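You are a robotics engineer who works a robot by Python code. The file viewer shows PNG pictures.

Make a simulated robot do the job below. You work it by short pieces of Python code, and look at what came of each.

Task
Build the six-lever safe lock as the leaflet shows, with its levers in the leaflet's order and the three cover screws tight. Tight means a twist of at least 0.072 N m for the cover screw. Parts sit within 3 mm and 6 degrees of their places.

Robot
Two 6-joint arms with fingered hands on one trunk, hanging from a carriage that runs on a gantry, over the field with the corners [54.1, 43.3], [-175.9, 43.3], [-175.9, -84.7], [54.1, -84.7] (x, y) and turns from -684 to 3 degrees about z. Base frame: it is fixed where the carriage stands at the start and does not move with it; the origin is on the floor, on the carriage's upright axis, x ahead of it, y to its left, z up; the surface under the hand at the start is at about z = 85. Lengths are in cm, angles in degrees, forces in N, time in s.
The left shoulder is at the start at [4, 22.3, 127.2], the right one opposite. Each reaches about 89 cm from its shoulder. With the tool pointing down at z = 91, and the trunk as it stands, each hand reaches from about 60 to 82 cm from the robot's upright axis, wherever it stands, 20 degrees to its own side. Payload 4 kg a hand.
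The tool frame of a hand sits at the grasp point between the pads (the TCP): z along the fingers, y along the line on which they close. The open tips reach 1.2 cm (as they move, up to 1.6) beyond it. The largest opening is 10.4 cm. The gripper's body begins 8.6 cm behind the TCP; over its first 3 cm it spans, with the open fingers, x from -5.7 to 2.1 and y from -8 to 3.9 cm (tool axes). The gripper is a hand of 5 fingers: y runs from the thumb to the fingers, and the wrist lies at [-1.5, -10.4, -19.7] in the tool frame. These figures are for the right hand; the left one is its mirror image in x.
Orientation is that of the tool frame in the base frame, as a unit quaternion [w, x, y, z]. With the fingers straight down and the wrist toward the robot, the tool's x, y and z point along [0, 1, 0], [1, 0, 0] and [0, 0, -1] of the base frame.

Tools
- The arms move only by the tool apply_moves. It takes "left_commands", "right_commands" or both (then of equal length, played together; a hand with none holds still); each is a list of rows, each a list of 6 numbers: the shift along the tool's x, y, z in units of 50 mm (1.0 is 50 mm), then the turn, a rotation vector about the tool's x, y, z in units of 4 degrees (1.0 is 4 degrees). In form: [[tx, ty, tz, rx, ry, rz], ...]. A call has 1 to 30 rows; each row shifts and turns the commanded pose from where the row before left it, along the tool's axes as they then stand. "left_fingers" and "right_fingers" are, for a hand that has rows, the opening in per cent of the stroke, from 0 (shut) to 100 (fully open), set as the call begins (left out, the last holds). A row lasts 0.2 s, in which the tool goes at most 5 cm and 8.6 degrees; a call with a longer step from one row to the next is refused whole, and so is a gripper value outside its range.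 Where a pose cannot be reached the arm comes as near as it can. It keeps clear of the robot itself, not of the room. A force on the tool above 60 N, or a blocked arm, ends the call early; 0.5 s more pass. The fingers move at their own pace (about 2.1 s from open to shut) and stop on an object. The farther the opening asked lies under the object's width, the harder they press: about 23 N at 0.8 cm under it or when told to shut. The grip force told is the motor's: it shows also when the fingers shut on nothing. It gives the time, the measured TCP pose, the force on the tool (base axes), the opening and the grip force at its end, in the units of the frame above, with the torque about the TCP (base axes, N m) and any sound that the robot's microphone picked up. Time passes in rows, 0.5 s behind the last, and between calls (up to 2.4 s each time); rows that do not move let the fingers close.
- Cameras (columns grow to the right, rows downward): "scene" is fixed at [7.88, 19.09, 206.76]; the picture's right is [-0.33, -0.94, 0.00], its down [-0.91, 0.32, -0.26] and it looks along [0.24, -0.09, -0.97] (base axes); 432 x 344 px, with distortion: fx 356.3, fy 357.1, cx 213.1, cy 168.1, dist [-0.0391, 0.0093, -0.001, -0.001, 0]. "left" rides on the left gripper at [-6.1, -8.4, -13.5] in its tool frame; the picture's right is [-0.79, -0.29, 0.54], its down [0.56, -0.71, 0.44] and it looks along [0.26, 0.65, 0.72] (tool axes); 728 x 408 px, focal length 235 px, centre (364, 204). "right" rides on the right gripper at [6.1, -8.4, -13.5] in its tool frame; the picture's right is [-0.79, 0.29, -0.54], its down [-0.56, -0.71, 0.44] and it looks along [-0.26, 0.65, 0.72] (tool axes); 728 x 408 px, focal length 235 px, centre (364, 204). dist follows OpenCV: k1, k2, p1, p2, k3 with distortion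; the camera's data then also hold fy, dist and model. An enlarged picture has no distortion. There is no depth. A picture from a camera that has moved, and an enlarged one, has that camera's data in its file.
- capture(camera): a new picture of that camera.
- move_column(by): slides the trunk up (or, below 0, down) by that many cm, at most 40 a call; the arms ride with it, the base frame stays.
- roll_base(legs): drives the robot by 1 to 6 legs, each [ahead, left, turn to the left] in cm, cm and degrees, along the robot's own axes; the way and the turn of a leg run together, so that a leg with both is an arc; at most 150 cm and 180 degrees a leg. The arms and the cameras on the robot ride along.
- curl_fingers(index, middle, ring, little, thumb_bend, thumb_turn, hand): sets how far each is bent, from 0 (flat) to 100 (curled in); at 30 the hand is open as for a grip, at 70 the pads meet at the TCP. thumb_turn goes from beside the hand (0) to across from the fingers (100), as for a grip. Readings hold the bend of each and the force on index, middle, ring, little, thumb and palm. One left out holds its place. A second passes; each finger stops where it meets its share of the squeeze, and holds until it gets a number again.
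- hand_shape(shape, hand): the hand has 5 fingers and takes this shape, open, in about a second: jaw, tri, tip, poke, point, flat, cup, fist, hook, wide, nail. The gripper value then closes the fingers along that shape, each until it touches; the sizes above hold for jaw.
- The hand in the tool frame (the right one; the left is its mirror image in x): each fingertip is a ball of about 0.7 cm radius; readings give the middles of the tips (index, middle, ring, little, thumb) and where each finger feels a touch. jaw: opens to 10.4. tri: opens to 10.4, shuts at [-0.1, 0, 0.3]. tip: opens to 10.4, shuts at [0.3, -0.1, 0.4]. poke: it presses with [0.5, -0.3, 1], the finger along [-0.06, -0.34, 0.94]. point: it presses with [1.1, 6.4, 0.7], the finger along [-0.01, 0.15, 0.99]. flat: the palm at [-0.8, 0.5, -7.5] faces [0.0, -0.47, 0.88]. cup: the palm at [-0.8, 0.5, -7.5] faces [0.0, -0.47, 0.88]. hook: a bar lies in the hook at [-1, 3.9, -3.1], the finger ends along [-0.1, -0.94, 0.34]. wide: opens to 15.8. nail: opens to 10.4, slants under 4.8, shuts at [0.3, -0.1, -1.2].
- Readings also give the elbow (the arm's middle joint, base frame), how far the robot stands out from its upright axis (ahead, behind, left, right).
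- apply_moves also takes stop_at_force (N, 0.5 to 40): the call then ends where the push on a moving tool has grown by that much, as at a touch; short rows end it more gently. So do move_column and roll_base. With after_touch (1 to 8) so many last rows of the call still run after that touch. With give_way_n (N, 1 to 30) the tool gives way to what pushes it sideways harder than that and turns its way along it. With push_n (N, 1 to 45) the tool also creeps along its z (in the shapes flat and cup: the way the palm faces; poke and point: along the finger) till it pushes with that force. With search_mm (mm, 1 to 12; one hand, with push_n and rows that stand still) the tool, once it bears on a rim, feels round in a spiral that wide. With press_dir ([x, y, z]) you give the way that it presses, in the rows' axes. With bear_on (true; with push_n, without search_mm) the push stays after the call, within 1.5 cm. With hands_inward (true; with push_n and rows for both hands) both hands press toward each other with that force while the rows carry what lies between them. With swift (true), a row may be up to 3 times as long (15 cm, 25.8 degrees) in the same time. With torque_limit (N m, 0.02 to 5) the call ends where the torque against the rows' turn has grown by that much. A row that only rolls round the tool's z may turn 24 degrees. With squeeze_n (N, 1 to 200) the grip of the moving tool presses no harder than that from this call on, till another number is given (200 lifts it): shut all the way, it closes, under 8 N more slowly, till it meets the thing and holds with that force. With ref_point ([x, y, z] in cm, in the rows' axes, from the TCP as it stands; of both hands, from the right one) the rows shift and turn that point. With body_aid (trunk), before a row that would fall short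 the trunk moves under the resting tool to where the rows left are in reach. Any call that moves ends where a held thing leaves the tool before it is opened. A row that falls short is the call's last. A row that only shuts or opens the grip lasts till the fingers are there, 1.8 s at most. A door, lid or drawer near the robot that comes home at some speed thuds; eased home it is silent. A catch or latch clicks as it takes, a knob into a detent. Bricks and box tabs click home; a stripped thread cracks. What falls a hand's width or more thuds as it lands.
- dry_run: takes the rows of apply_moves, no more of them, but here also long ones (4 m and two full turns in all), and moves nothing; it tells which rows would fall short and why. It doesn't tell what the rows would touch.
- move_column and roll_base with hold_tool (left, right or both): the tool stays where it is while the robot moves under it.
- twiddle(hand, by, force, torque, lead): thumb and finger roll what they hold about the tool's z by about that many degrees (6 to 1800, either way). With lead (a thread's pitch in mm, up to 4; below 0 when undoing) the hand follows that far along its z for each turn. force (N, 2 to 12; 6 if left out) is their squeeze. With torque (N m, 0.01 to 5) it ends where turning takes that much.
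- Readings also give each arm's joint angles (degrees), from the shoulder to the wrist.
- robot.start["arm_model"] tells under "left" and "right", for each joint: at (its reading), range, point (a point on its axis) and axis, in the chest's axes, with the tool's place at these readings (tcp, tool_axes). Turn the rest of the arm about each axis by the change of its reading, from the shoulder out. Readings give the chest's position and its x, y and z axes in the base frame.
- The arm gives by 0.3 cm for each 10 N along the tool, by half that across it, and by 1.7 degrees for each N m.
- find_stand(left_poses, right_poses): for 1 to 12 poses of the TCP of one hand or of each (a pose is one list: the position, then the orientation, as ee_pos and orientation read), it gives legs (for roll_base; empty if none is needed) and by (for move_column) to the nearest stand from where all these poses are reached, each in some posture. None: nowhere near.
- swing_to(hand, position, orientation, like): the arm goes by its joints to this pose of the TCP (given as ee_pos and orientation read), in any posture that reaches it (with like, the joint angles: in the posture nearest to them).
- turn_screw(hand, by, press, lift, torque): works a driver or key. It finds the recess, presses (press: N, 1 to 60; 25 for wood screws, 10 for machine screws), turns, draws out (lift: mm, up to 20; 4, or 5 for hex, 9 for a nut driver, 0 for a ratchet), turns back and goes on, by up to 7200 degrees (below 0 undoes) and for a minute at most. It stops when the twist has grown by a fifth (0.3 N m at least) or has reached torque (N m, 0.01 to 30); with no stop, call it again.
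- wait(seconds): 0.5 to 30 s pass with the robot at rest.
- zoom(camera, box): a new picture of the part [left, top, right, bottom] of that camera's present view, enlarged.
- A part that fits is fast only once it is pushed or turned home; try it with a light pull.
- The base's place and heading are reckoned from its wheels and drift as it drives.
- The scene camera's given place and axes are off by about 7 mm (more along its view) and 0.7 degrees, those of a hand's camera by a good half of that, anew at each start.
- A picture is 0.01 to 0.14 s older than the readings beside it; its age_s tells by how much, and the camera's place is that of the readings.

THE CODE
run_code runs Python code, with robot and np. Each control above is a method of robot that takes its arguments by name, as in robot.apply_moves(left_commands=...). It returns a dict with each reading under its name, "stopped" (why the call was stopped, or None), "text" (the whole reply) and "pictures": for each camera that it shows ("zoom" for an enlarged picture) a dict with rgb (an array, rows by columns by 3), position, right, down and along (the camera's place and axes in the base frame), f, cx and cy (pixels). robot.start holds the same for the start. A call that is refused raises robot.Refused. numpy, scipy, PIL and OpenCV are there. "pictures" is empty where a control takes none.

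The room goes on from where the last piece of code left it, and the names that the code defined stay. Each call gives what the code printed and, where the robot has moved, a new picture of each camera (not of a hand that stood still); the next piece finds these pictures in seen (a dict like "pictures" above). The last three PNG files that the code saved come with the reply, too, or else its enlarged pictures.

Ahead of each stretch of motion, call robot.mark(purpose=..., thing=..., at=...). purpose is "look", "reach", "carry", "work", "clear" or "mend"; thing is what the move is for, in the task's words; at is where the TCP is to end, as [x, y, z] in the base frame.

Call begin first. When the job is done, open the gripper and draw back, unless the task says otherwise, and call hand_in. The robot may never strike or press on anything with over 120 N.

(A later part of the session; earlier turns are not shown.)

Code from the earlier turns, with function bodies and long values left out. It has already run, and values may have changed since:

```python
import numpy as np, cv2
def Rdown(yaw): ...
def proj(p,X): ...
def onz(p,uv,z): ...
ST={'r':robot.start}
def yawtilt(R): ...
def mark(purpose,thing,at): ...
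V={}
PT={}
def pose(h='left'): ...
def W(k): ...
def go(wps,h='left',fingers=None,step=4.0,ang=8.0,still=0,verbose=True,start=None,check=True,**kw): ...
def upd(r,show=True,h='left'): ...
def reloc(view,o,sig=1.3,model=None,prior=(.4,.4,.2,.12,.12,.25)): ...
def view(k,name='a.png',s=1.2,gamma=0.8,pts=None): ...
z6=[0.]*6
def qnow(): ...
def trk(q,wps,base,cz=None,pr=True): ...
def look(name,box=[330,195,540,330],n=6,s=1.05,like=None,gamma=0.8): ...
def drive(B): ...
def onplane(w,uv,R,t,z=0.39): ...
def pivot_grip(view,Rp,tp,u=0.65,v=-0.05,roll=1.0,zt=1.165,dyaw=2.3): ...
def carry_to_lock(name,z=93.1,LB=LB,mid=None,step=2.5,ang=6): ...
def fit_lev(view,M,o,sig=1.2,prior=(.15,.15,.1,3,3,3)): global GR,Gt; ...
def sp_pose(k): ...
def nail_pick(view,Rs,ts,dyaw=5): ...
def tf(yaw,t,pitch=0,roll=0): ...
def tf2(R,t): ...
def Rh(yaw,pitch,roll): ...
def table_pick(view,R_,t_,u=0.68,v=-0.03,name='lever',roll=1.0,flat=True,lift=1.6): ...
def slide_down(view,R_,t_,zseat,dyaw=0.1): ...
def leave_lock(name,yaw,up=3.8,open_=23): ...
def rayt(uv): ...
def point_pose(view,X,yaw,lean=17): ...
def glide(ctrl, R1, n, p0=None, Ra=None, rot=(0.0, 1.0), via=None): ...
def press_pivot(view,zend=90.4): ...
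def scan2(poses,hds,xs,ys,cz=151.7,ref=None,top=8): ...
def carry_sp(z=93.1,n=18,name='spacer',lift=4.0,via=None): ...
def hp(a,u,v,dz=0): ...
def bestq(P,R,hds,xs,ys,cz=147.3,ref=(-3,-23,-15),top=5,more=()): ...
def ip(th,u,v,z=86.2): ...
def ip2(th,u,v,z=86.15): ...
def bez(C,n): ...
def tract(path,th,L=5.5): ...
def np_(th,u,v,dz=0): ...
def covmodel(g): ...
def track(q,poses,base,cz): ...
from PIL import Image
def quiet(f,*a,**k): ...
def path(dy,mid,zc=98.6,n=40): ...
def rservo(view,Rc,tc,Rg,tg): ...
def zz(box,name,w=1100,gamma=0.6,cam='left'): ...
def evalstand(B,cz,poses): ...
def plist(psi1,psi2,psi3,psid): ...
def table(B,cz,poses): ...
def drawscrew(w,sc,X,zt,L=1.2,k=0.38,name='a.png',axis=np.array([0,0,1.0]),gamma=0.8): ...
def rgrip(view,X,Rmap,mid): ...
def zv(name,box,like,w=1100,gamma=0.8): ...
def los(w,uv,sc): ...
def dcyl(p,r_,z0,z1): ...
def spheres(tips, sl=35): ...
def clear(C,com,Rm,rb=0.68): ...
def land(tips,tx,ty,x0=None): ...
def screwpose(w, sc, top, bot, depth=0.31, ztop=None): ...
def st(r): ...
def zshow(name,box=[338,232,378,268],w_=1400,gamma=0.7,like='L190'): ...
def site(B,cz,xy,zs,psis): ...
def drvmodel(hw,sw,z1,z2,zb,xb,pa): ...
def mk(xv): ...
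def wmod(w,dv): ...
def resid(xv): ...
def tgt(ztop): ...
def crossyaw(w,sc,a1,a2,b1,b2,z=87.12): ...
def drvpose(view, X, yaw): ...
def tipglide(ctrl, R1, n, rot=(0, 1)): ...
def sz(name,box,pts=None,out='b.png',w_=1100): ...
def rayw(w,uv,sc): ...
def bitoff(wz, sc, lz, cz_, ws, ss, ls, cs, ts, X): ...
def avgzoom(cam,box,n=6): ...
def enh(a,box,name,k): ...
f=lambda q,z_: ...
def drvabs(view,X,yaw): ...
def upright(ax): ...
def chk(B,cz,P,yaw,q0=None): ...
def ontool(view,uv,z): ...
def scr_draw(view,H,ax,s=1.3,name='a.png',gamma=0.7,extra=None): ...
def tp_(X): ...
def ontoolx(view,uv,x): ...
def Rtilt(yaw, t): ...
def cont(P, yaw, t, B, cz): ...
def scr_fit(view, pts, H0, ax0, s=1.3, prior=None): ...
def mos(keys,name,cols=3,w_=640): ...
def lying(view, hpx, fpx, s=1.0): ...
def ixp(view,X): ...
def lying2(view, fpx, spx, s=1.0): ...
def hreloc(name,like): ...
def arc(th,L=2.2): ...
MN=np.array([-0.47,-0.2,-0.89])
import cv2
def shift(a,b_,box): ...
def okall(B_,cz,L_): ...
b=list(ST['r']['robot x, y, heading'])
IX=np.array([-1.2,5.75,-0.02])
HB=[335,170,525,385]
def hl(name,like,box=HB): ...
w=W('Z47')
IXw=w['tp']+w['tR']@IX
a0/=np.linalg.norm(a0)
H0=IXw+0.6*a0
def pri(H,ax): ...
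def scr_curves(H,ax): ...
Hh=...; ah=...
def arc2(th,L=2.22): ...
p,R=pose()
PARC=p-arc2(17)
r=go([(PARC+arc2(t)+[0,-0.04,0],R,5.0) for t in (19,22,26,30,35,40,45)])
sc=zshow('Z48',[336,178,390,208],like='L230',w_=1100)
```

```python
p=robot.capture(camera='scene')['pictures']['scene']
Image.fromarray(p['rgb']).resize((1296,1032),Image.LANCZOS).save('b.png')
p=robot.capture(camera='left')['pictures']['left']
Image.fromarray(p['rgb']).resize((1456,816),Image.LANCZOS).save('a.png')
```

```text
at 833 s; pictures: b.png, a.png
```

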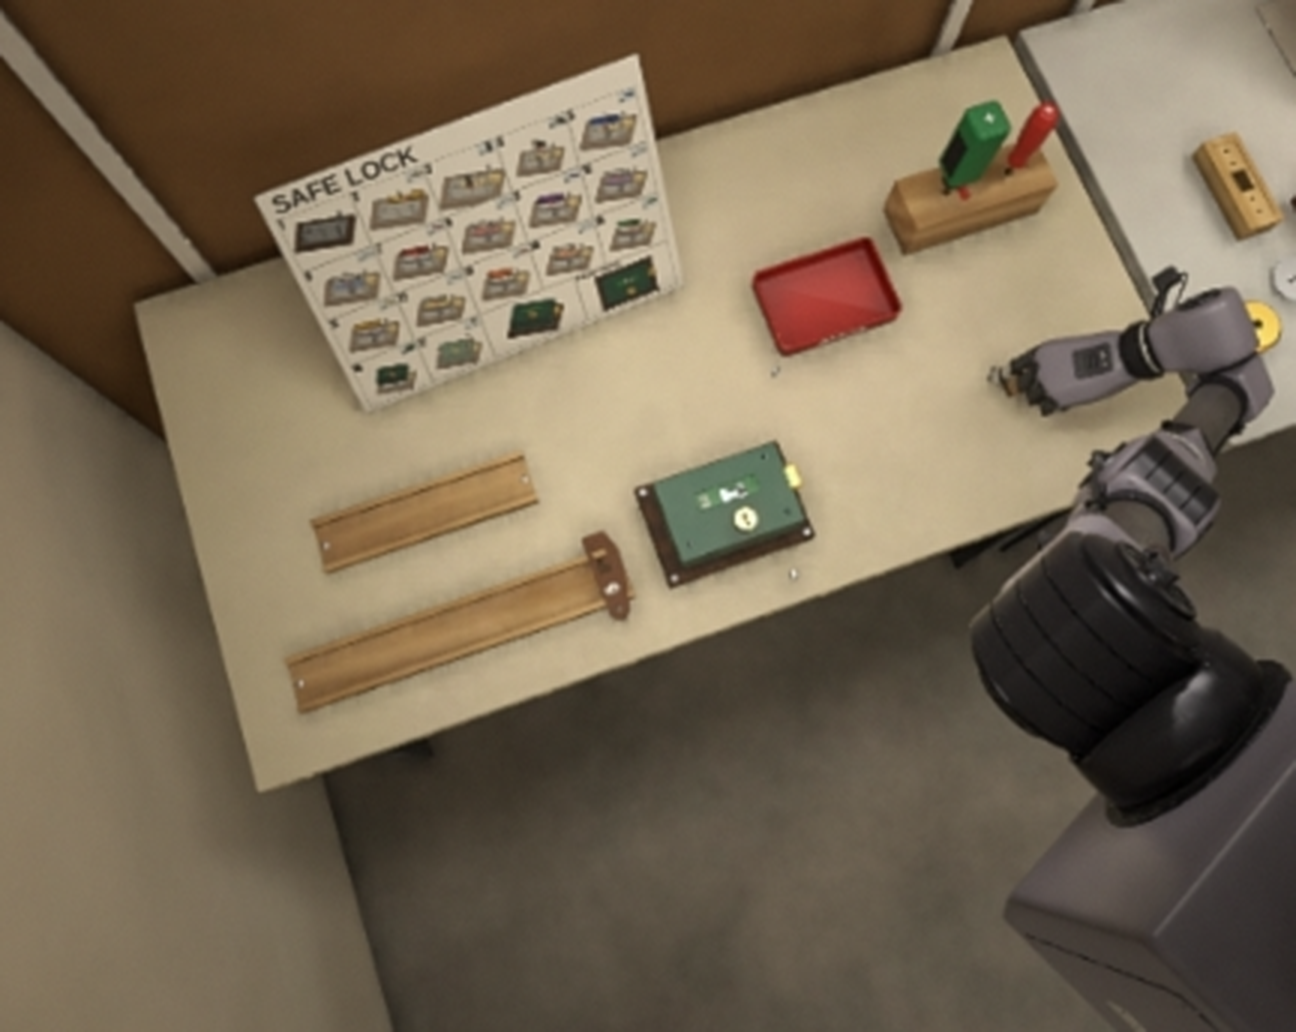

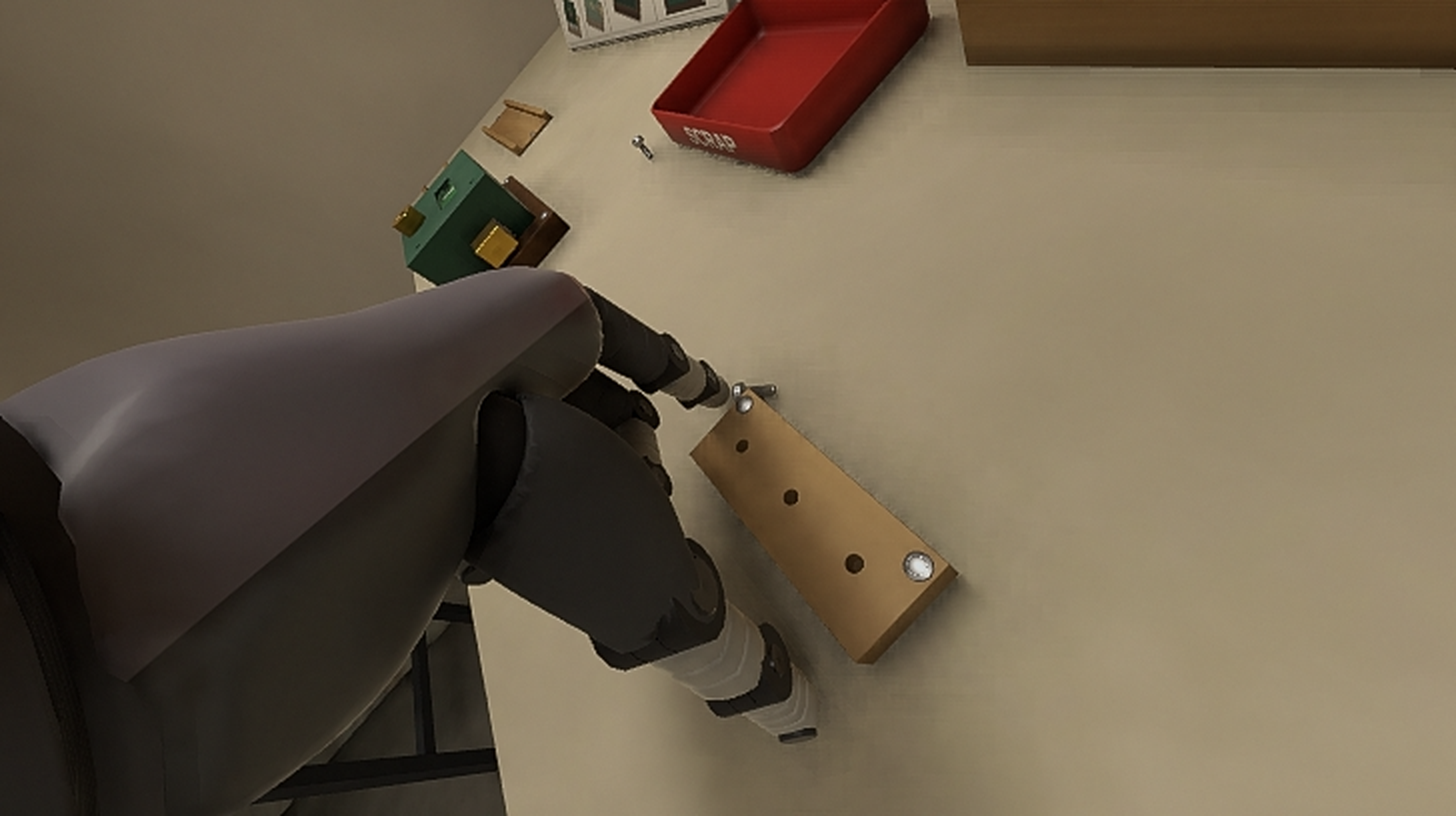

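```python
ks=[k for k in V if k.startswith('Z')]
print(ks)
for k in ks[-30:]:
    print(k, np.round(V[k]['tp'],2), V[k]['rgb'].shape, round(V[k]['f']), round(yawtilt(V[k]['tR'])[0],1))
mos(ks[-24:-12],'a.png',cols=4,w_=400); mos(ks[-12:],'b.png',cols=4,w_=400)
```

```text
['Z1', 'Z2', 'Z3', 'Z4', 'Z5', 'Z6', 'Z7', 'Z8', 'Z9', 'Z10', 'Z11', 'Z12', 'Z13', 'Z14', 'Z15', 'Z16', 'Z17', 'Z18', 'Z19', 'Z20', 'Z21', 'Z22', 'Z23', 'Z24', 'Z25', 'Z26', 'Z27', 'Z28', 'Z29', 'Z30', 'Z31', 'Z32', 'Z33', 'Z34', 'Z35', 'Z36', 'Z37', 'Z38', 'Z39', 'Z40', 'Z41', 'Z42', 'Z43', 'Z44', 'Z45', 'Z46', 'Z47', 'Z48']
Z19 [ 51.92 -35.74 103.53] (408, 728, 3) 3692 -22.4
Z20 [ 51.81 -35.71 102.73] (408, 728, 3) 3692 -22.5
Z21 [ 51.88 -35.66 104.05] (408, 728, 3) 3692 -22.4
Z22 [ 51.94 -35.7  103.27] (408, 728, 3) 3692 -22.3
Z23 [ 51.83 -35.85 102.72] (408, 728, 3) 3692 -22.5
Z24 [ 51.87 -35.72 103.59] (408, 728, 3) 3692 -22.3
Z25 [ 52.   -35.67 103.6 ] (408, 728, 3) 3692 1.7
Z26 [ 51.88 -35.71 102.64] (408, 728, 3) 3692 1.6
Z27 [ 52.   -35.64 103.71] (408, 728, 3) 3692 1.5
Z28 [ 51.77 -35.83 102.75] (408, 728, 3) 3692 1.6
Z29 [ 51.77 -35.83 102.75] (408, 728, 3) 2400 1.6
Z30 [ 52.03 -35.92 102.58] (408, 728, 3) 2400 1.5
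Z31 [ 52.  -35.9 102.6] (408, 728, 3) 2400 1.5
Z32 [ 52.07 -35.86 102.74] (408, 728, 3) 2400 1.6
Z33 [ 51.84 -35.66 103.12] (408, 728, 3) 2400 1.6
Z34 [ 60.04 -39.55 108.66] (408, 728, 3) 2400 -0.7
Z35 [ 51.78 -35.46  91.51] (408, 728, 3) 3692 45.1
Z36 [ 51.73 -35.27  85.02] (408, 728, 3) 1371 45.1
Z37 [ 41.21 -43.21  85.9 ] (408, 728, 3) 3172 35.1
Z38 [ 37.44 -49.82  84.82] (408, 728, 3) 3172 43.2
Z39 [ 34.69 -42.69  86.13] (408, 728, 3) 3172 0.2
Z40 [ 34.25 -42.68  86.98] (408, 728, 3) 3172 0.3
Z41 [ 33.44 -42.56  87.27] (408, 728, 3) 3172 0.2
Z42 [ 32.58 -42.25  87.37] (408, 728, 3) 3172 0.3
Z43 [ 32.84 -42.2   89.24] (408, 728, 3) 3172 0.2
Z44 [ 38.67 -42.93  85.87] (408, 728, 3) 2666 -0.3
Z45 [ 38.73 -42.94  86.11] (408, 728, 3) 2666 -0.3
Z46 [ 38.92 -42.91  87.81] (408, 728, 3) 2666 -0.3
Z47 [ 34.25 -41.88  86.07] (408, 728, 3) 3172 72.0
Z48 [ 34.66 -42.45  86.95] (408, 728, 3) 3172 72.0
at 833 s; pictures: a.png, b.png
```

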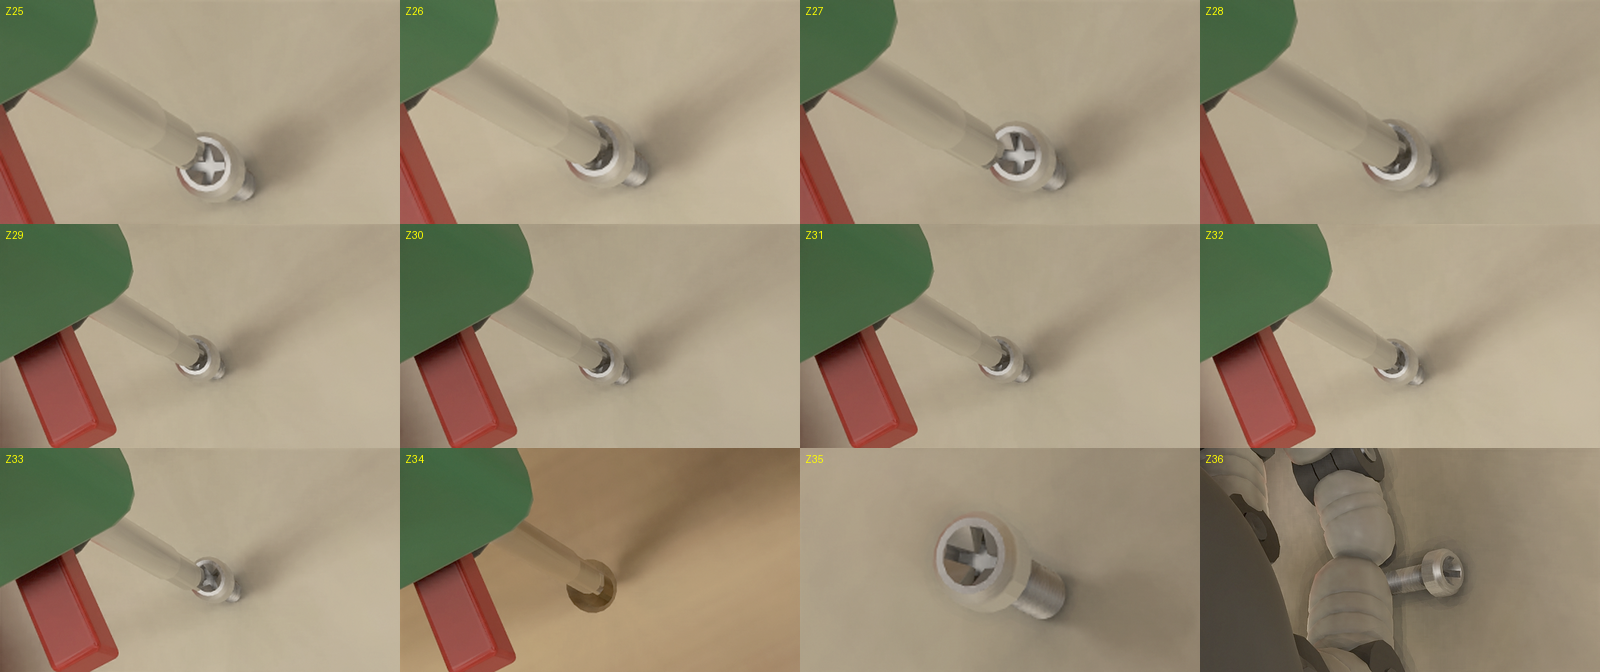

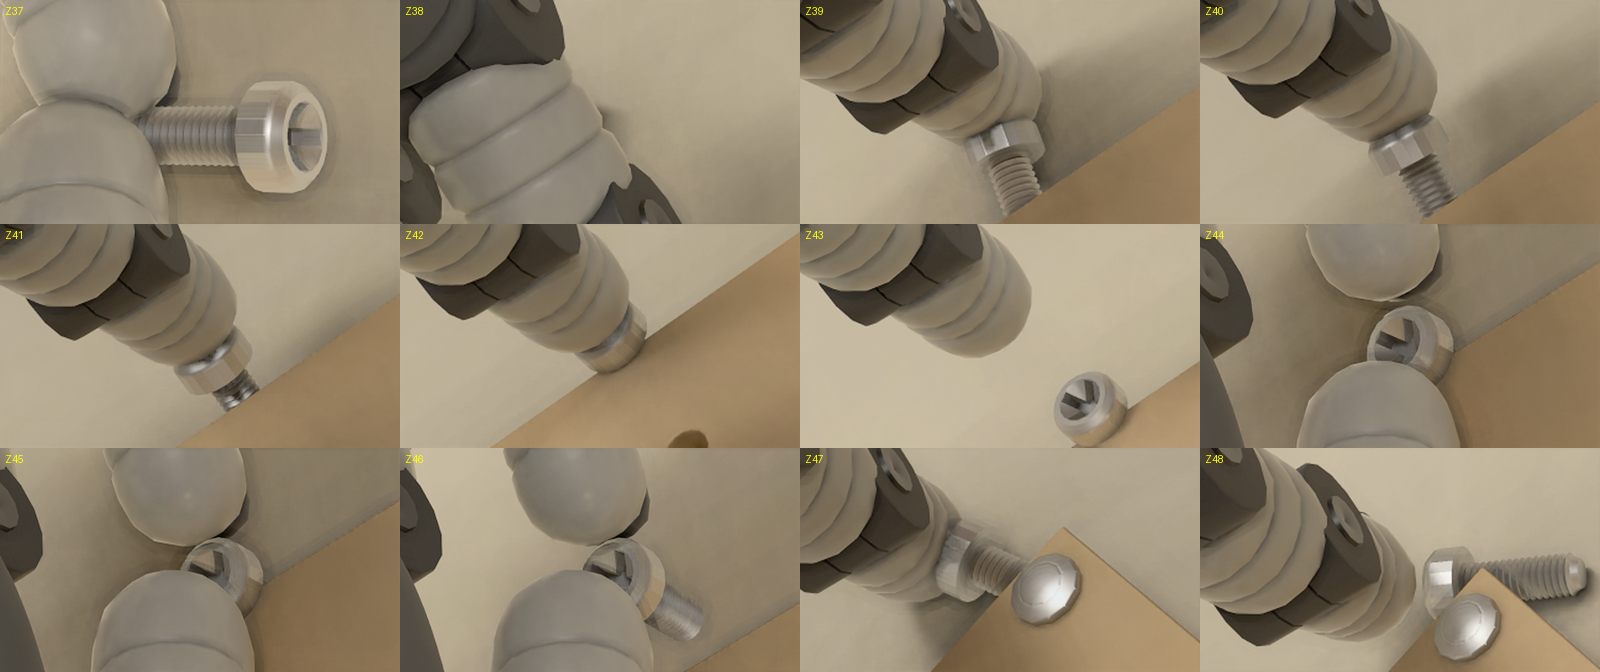

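```python
w=W('Z48'); Image.fromarray(((w['rgb']/255.)**0.7*255).astype(np.uint8)).resize((1456,816),Image.LANCZOS).save('a.png')
print(w['tp'], {k:(proj(w,[PT[k]])[0]*2).round(0) for k in ('HFLt','Hs1','Hs2')}, PT['HFLt'],PT['Hs1'],PT['Hs2'],PT['H1'],PT['HNLt'])
print(HB, IX, MN)
```

```text
[ 34.538 -42.293  87.151] {'HFLt': array([1016.,  440.]), 'Hs1': array([949., 652.]), 'Hs2': array([3266., 2824.])} [ 38.258 -38.759  86.83 ] [ 37.663 -39.245  86.952] [ 37.634 -47.81   86.904] [ 36.449 -40.553  86.83 ] [ 34.682 -38.781  86.83 ]
[335, 170, 525, 385] [-1.2   5.75 -0.02] [-0.47 -0.2  -0.89]
at 833 s; pictures: a.png
```

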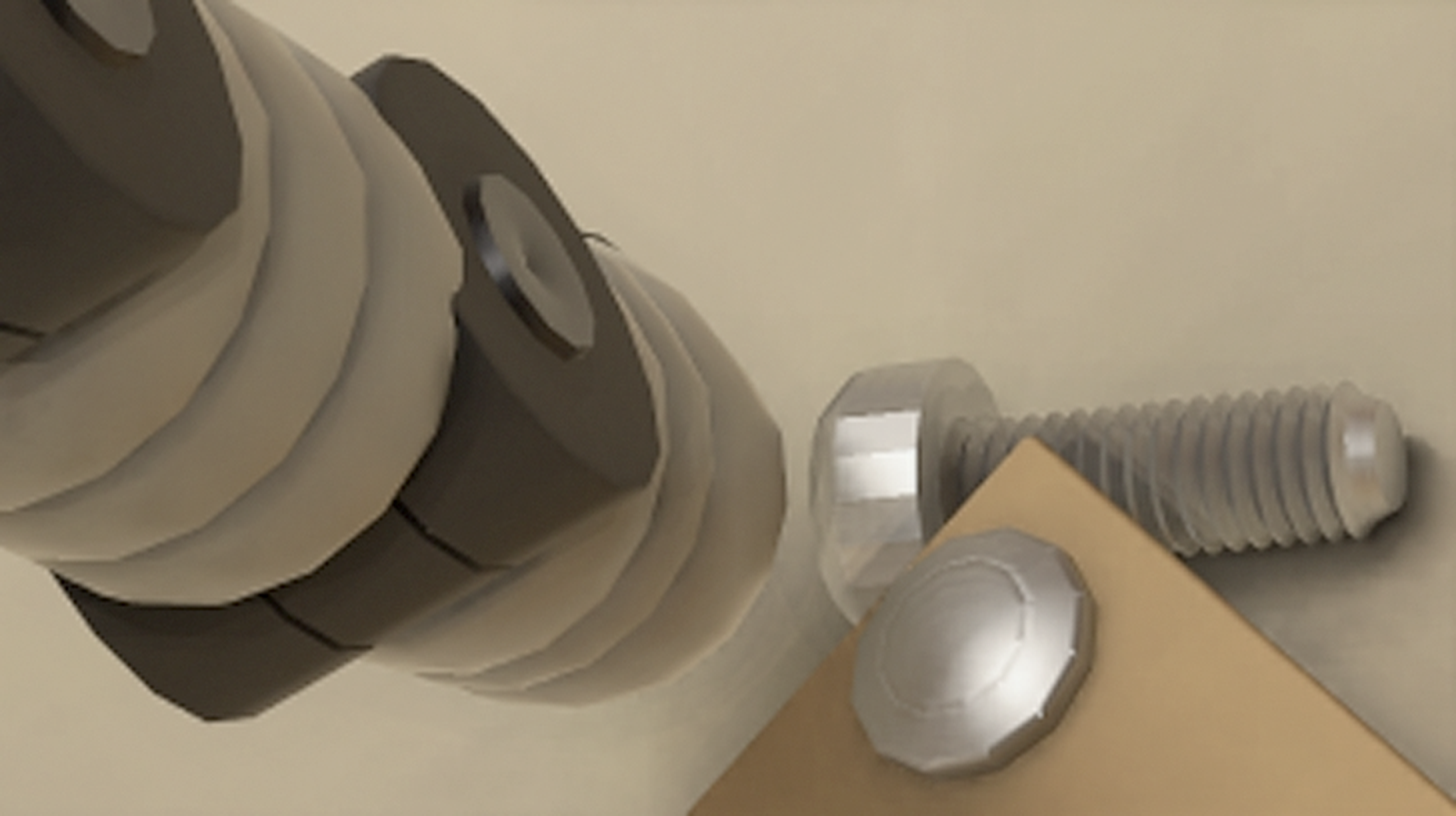

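```python
Hc,F,ax=lying2('Z48',(1380,466),(1000,490),s=2)
w=W('Z48')
print('ball',(w['tp']+w['tR']@np.array([-1.13,5.17,0.15])).round(2))
H0=Hc-0.18*ax
scr_draw('Z48',H0,ax,s=2)
print('apex',(F+ax*1.45/np.cos(np.radians(10))).round(2))
cz=ST['r']['chest position'][2]
okall(b,cz,[('a',(32.5,-38,86.3),0),('b',(35,-36,86.3),0),('c',(39.3,-40,86.3),0),('d',(38.7,-42,86.3),0),('e',(33,-42,87.5),0),('pick',(38.7,-41,86),0),('pick20',(38.7,-41,86),20),('PF',(36.2,-6.3,93),10),('PF',(36.2,-6.3,93),25),('PF',(36.2,-6.3,93),0)])
print(qnow())
```

```text
head [ 38.03 -37.9   85.96] foot [ 38.95 -38.92  85.72] az -48.1
ball [ 37.21 -37.72  87.01]
apex [ 39.92 -40.    85.46]
[-15.8, -13.39, -64.4] 147.01 ['a:m19 J2 -3 J4 76', 'b:m22 J2 0 J4 77', 'c:m25 J2 2 J4 66', 'd:m23 J2 0 J4 62', 'e:m17 J2 -5 J4 71', 'pick:m24 J2 1 J4 64', 'pick20:m22 J2 0 J4 55', 'PF:m14 J2 35 J4 114', 'PF:m20 J2 31 J4 114', 'PF:m10 J2 38 J4 113']
[ 36.5  -3.   26.8 -25.6 -93.  144.6]
at 833 s; pictures: a.png
```

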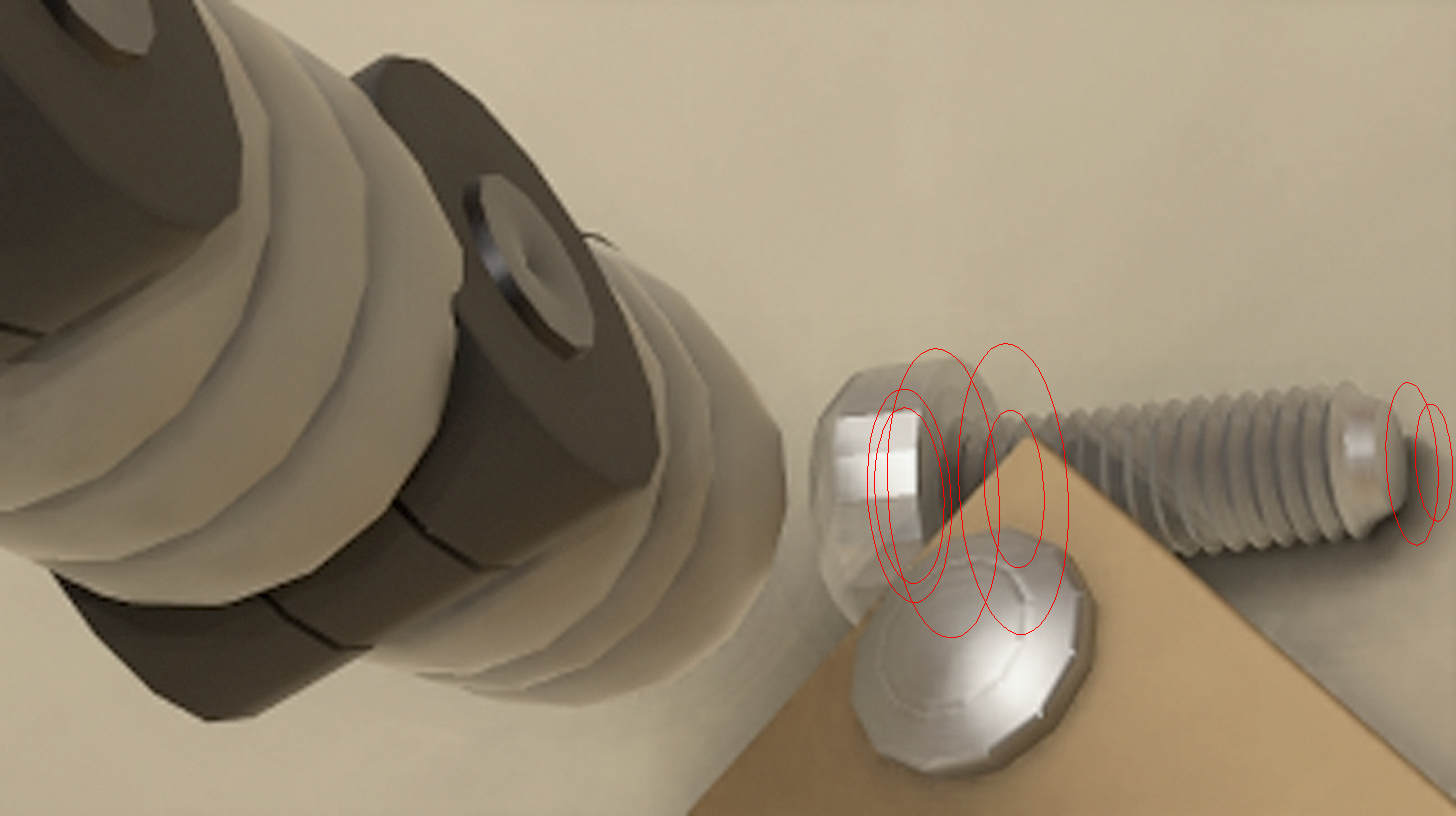

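```python
def ballpath(view,Xs,yaws,mid=IX):
    return [rgrip(view,np.array(X,float),Rdown(y),mid)+(5.0,) for X,y in zip(Xs,yaws)]
from math import comb
def bez(C,n,ease=True):
    C=[np.array(c,float) for c in C]; m=len(C)-1; out=[]
    for i in range(1,n+1):
        x=i/n; s=0.25*x+0.75*(3*x*x-2*x**3) if ease else x
        out.append(sum(comb(m,k)*s**k*(1-s)**(m-k)*C[k] for k in range(m+1)))
    return out
w=W('Z48'); B0=w['tp']+w['tR']@IX; print(B0)
n=12
Xs=bez([B0,[36.6,-36.9,87.3],[36.0,-37.2,87.0],[36.2,-37.6,86.6]],n)
ys=[float(v[0]) for v in bez([[72.],[0.]],n)]
print(np.round(np.diff([72]+ys),1))
wps=ballpath('Z48',Xs,ys)
trk(qnow(),wps,b)
for (P,R,_),y in zip(wps,ys): print(round(y),(P+R@np.array([-0.13,-6.04,-0.15])).round(1),end='; ')
R0_=Rdown(0)
mark('mend','lying cover screw',wps[-1][0])
r=go(wps,fingers=100,ang=8.5); st(r)
hl('L231','L230')
```

```text
[ 37.453 -37.193  87.181]
[-2.6 -4.4 -5.9 -7.1 -7.8 -8.2 -8.2 -7.8 -7.1 -5.9 -4.4 -2.6]
q [ -4.  -6.  80. -43. -64.  78.] margin 15 J2min -8 err 0.00 ymax -7 maxstep 7
69 [ 32.3 -48.   87.1]; 65 [ 31.4 -47.5  87.1]; 59 [ 30.2 -46.8  87.1]; 52 [ 28.8 -45.9  87.1]; 44 [ 27.5 -44.7  87.1]; 36 [ 26.4 -43.3  87. ]; 28 [ 25.5 -41.9  86.9]; 20 [ 24.9 -40.5  86.8]; 13 [ 24.6 -39.1  86.7]; 7 [ 24.5 -38.   86.6]; 3 [ 24.5 -37.2  86.6]; 0 [ 24.5 -36.7  86.5]; t=835.6 stop=None pos=[30.75, -36.54, 86.44] ypr=[-0.3 -0.1 -0.2] F=[-0.2, 0.3, 0.3] open=10.2 grip=0.0
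  | stops so far: 1
[[-1.03, 5.27, 0.5], [1.02, -0.32, -4.74]] [-0.03, -5.94, 0.2] [0.0, 0.1, 0.0, 0.0, 0.1, 0.0] None [33.0, 93.0, 95.0, 96.0, 30.0, 98.0]
{'H1': [233.0, 0.0], 'H2': [389.0, -114.0], 'H3': [559.0, -238.0], 'HNLt': [179.0, 137.0], 'HFLt': [116.0, -2.0]}
at 836 s; pictures: scene, left, a.png
```

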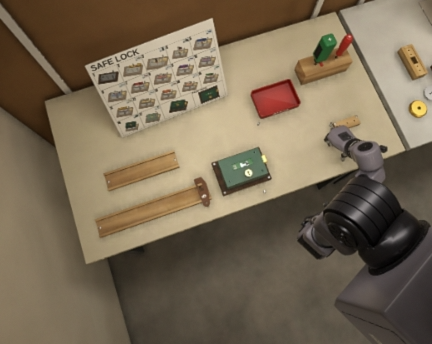

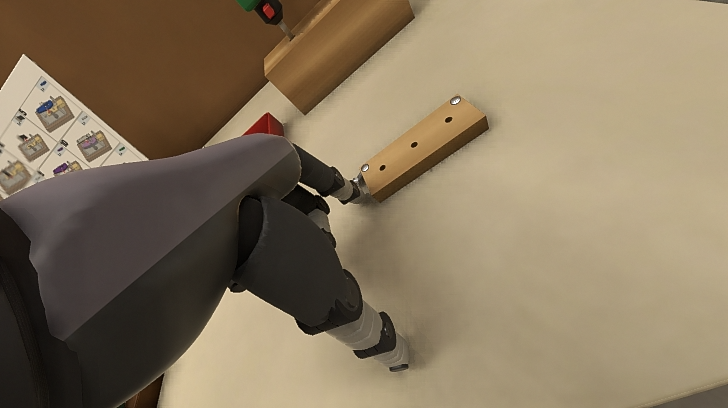

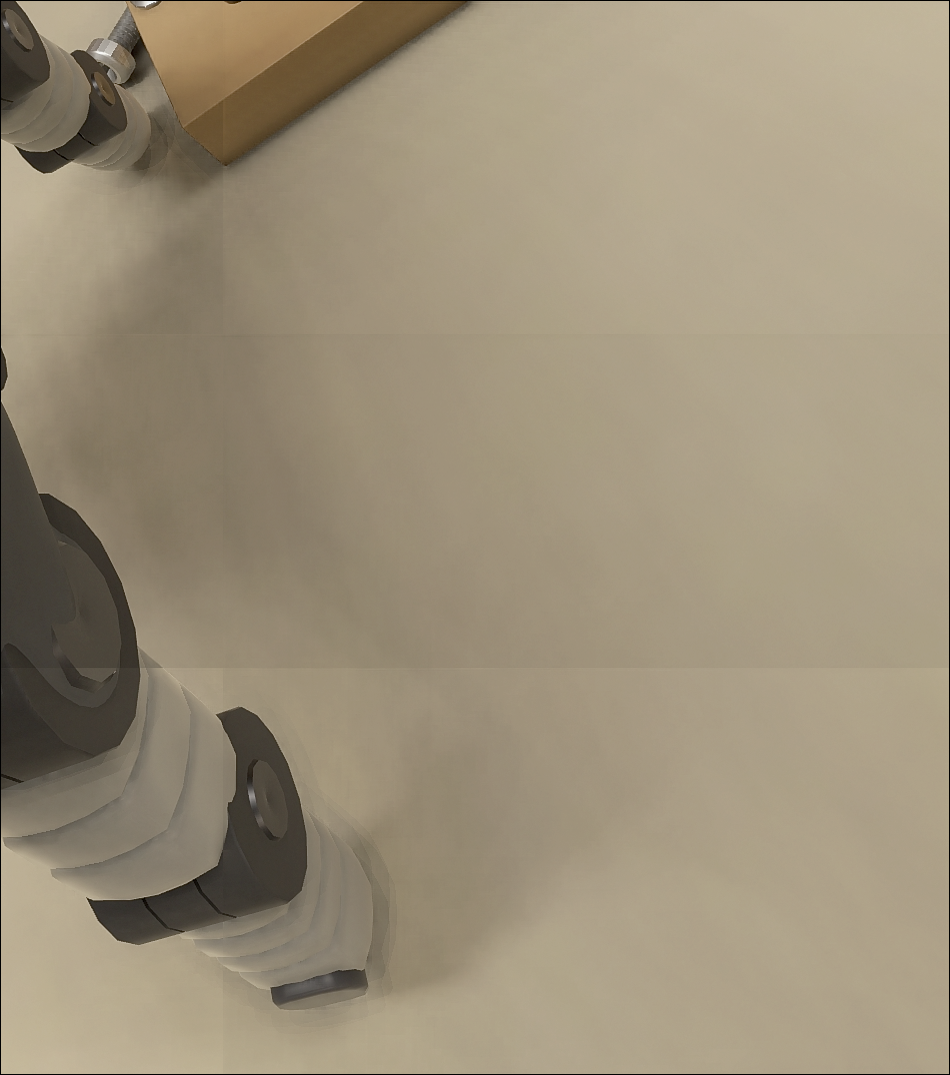

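```python
IX=np.array([-1.13,5.17,0.15])
HB=[325,85,505,225]
look('L231',box=HB,n=5,s=1.4,like='L230',gamma=0.7); w=W('L231')
print({k:(proj(w,[PT[k]])[0]*1.4).round(0).tolist() for k in ('H1','H2','H3','HNLt','HNLb','HFLt','Hs1','Hs2','HNRt','HNRb')})
```

```text
{'H1': [396.0, 595.0], 'H2': [614.0, 436.0], 'H3': [852.0, 262.0], 'HNLt': [321.0, 787.0], 'HNLb': [381.0, 840.0], 'HFLt': [232.0, 592.0], 'Hs1': [271.0, 592.0], 'Hs2': [897.0, 129.0], 'HNRt': [1108.0, 232.0], 'HNRb': [1131.0, 324.0]}
at 836 s; pictures: a.png
```

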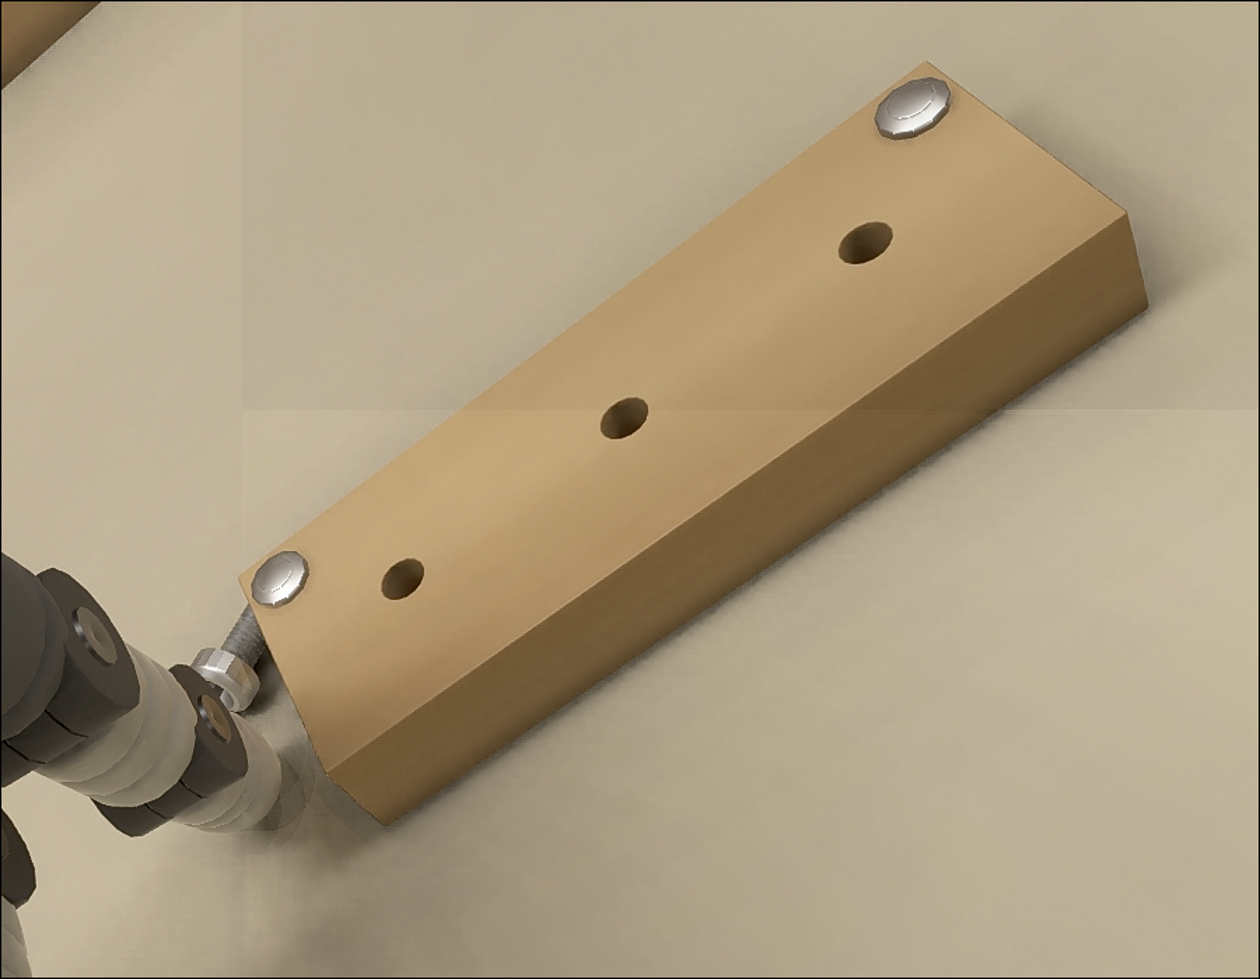

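```python
def blobc(view,X,rad=0.9,z=None):
    w=W(view); uv=proj(w,[X])[0]; d=np.linalg.norm(X-w['position']); R_=int(rad*w['f']/d)
    g=cv2.GaussianBlur(w['rgb'].astype(np.float32).sum(2),(0,0),0.8)
    x0,y0=int(uv[0])-R_,int(uv[1])-R_
    if x0<0 or y0<0 or x0+2*R_>=g.shape[1] or y0+2*R_>=g.shape[0]: return None
    p=g[y0:y0+2*R_+1,x0:x0+2*R_+1]; bg=np.median(p); m=(p<bg*0.68).astype(np.uint8)
    n,lab,stt,cen=cv2.connectedComponentsWithStats(m)
    best=None
    for i in range(1,n):
        x,y,ww,hh,a=stt[i]
        if x==0 or y==0 or x+ww>=p.shape[1] or y+hh>=p.shape[0] or a<0.03*p.size: continue
        if best is None or a>stt[best][4]: best=i
    if best is None: return None
    c=cv2.findContours((lab==best).astype(np.uint8),cv2.RETR_EXTERNAL,cv2.CHAIN_APPROX_NONE)[0][0]
    e=cv2.fitEllipse(cv2.convexHull(c)) if len(cv2.convexHull(c))>=5 else None
    return None if e is None else (e[0][0]+x0,e[0][1]+y0)
o={k:blobc('L231',PT[k]) for k in ('H1','H2','H3')}; print({k:np.round(np.array(v)*1.4) for k,v in o.items()})
o.update({k:np.array(v)/1.4 for k,v in {'HNLt':(328,772),'HNLb':(386,826),'HFLt':(239,577),'HNRt':(1127,212),'HNRb':(1149,306),'HFRt':(927,61)}.items()})
reloc('L231',o); w=W('L231'); print('ball',(w['tp']+w['tR']@IX).round(2))
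print('head',onz(w,np.array((228,680))/1.4,85.94)[0].round(2))
```

```text
{'H1': array([402., 579.]), 'H2': array([624., 418.]), 'H3': array([865., 243.])}
reloc L231 [-0.116  0.321  0.041 -0.042 -0.014  0.284] px [1.  0.6 1.  0.8 1.2 1.1 1.  0.6 0.8]
ball [ 35.83 -37.49  86.46]
head [ 37.8  -37.82  85.94]
at 836 s; pictures: none, as the robot has not moved
```

```python
Xs=[[36.3,-37.75,86.4],[36.9,-37.87,86.38],[37.5,-37.87,86.38],[38.0,-37.78,86.38],[38.45,-37.6,86.38],[38.8,-37.4,86.38]]
wps=ballpath('L231',Xs,[0]*len(Xs))
mark('mend','lying cover screw',wps[-1][0])
r=go(wps,stop_at_force=3); st(r)
def hlook(name,like,box=None,s=1.4):
    look(name,box=box or HB,n=4,s=s,like=like,gamma=0.7)
    o={k:blobc(name,PT[k]) for k in ('H1','H2','H3')}; o={k:v for k,v in o.items() if v is not None}
    if len(o)>=2: reloc(name,o,prior=(0.4,0.4,0.06,0.05,0.05,0.08))
    w=W(name); print(list(o),'ball',(w['tp']+w['tR']@IX).round(2)); view(name,s=s,gamma=0.7,pts=[PT[k] for k in ('H1','H2','H3','HFLt','HNLt','HNRt','HFRt')])
HB=[325,105,505,245]
hlook('L232','L231')
```

```text
t=837.3 stop=None pos=[33.03, -36.41, 86.07] ypr=[-0.3 -0.  -0.2] F=[-0.7, 0.1, -0.2] open=9.99 grip=0.1
  | stops so far: 1
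[[-1.09, 5.82, 0.36], [1.02, -0.32, -4.74]] [-0.03, -5.94, 0.2] [0.0, 0.1, 0.0, 0.0, 0.1, 0.0] None [31.0, 93.0, 95.0, 96.0, 30.0, 98.0]
reloc L232 [ 0.052  0.255  0.103 -0.012 -0.004  0.003] px [1.5 0.8 1.8]
['H1', 'H2', 'H3'] ball [ 38.26 -37.35  86.01]
at 837 s; pictures: scene, left, a.png
```

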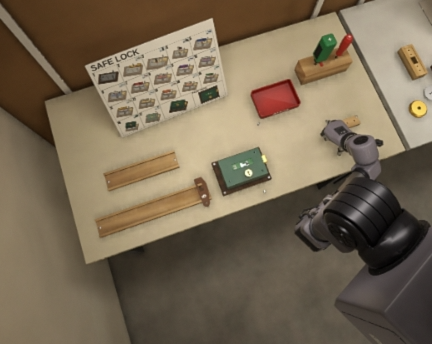

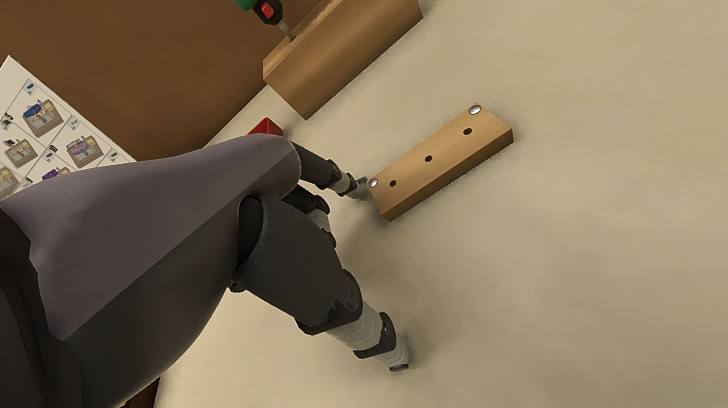

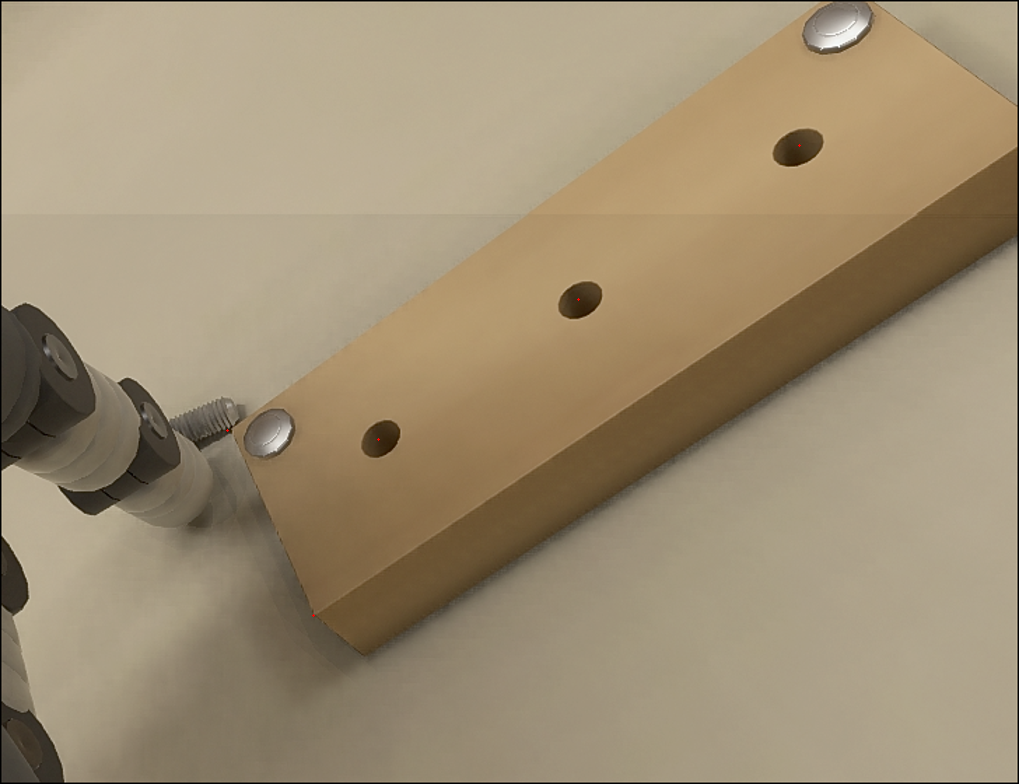

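```python
IX=np.array([-1.2,5.75,-0.02])
w=W('L232'); print('ball',(w['tp']+w['tR']@IX).round(2))
sc=zshow('Z49',box=[345,168,385,198],like='L232'); print(sc)
```

```text
ball [ 38.83 -37.42  86.19]
1.9230769230769231
at 837 s; pictures: a.png
```

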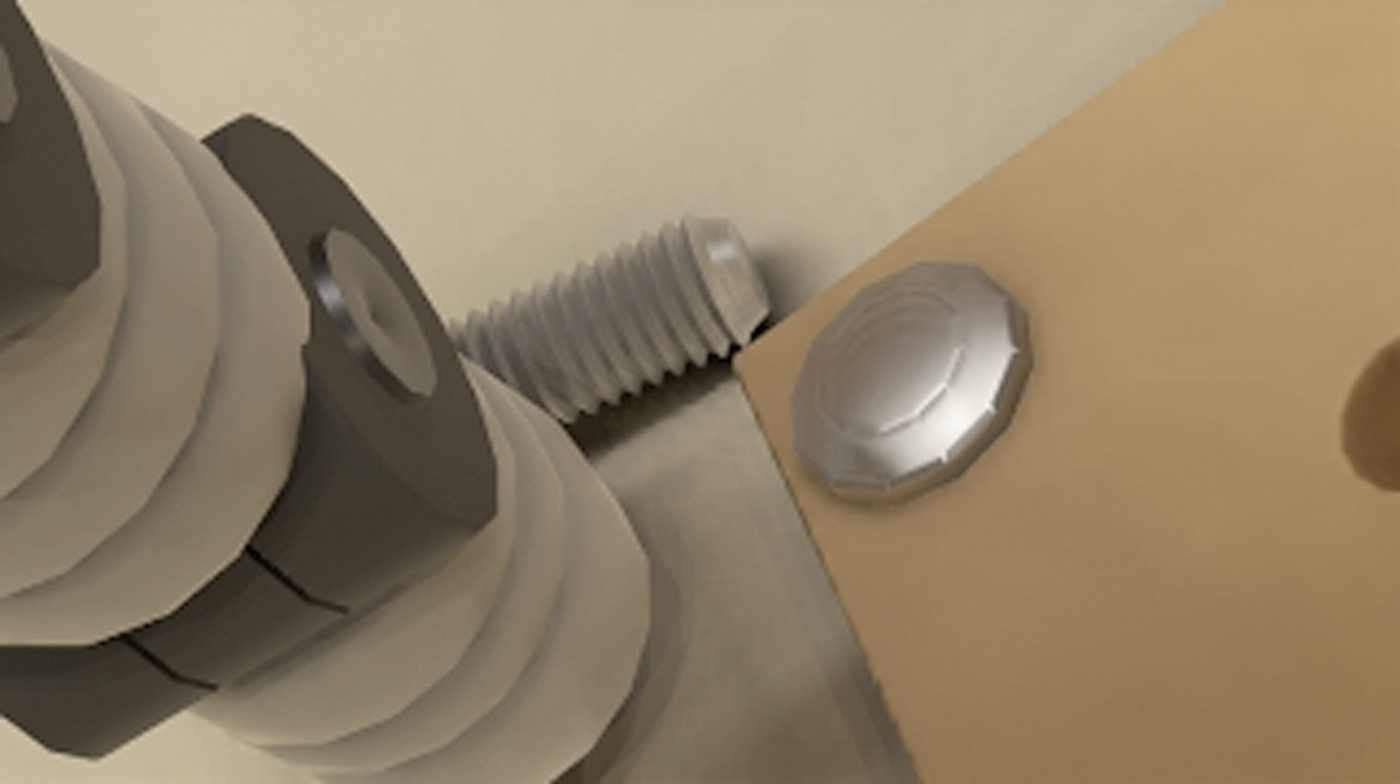

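```python
Hc,F,ax=lying2('Z49',(745,272),(530,358),s=sc)
d=ax[:2]/np.linalg.norm(ax[:2]); AP=F[:2]+d*1.3; print('apex',AP)
print(onz(W('Z49'),np.array((733,355))/sc,86.83)[0], PT['HFLt'])
```

```text
head [ 39.93 -37.31  85.96] foot [ 39.69 -38.66  85.72] az -100.3
apex [ 39.454 -39.94 ]
[ 38.235 -38.819  86.83 ] [ 38.258 -38.759  86.83 ]
at 837 s; pictures: none, as the robot has not moved
```

```python
def ballpath(view,Xs,yaws=None,mid=None):
    yaws=[0]*len(Xs) if yaws is None else yaws
    return [rgrip(view,np.array(X,float),Rdown(y),IX if mid is None else mid)+(5.0,) for X,y in zip(Xs,yaws)]
ph=[98,90,80,70,60,51,43,38]; Rr=[2.75,2.9,2.95,2.95,2.9,2.85,2.8,2.75]
Xs=[[AP[0]+R_*np.cos(np.radians(a)),AP[1]+R_*np.sin(np.radians(a)),86.42] for a,R_ in zip(ph,Rr)]
wps=ballpath('L232',Xs)
mark('mend','lying cover screw',wps[-1][0])
r=go(wps,stop_at_force=3); st(r)
HB=[335,140,525,270]
hlook('L233','L232')
```

```text
t=839.4 stop=None pos=[35.87, -37.0, 86.44] ypr=[0.2 0.2 0.1] F=[-0.1, 0.1, 0.2] open=9.99 grip=0.1
  | stops so far: 1
[[-1.09, 5.82, 0.36], [1.02, -0.32, -4.74]] [-0.03, -5.94, 0.2] [0.0, 0.0, 0.1, 0.0, 0.1, 0.0] None [31.0, 93.0, 95.0, 96.0, 30.0, 98.0]
reloc L233 [-0.054  0.131  0.06  -0.009 -0.     0.013] px [1.1 0.3 1.2]
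['H1', 'H2', 'H3'] ball [ 41.57 -38.13  86.55]
at 840 s; pictures: scene, left, a.png
```

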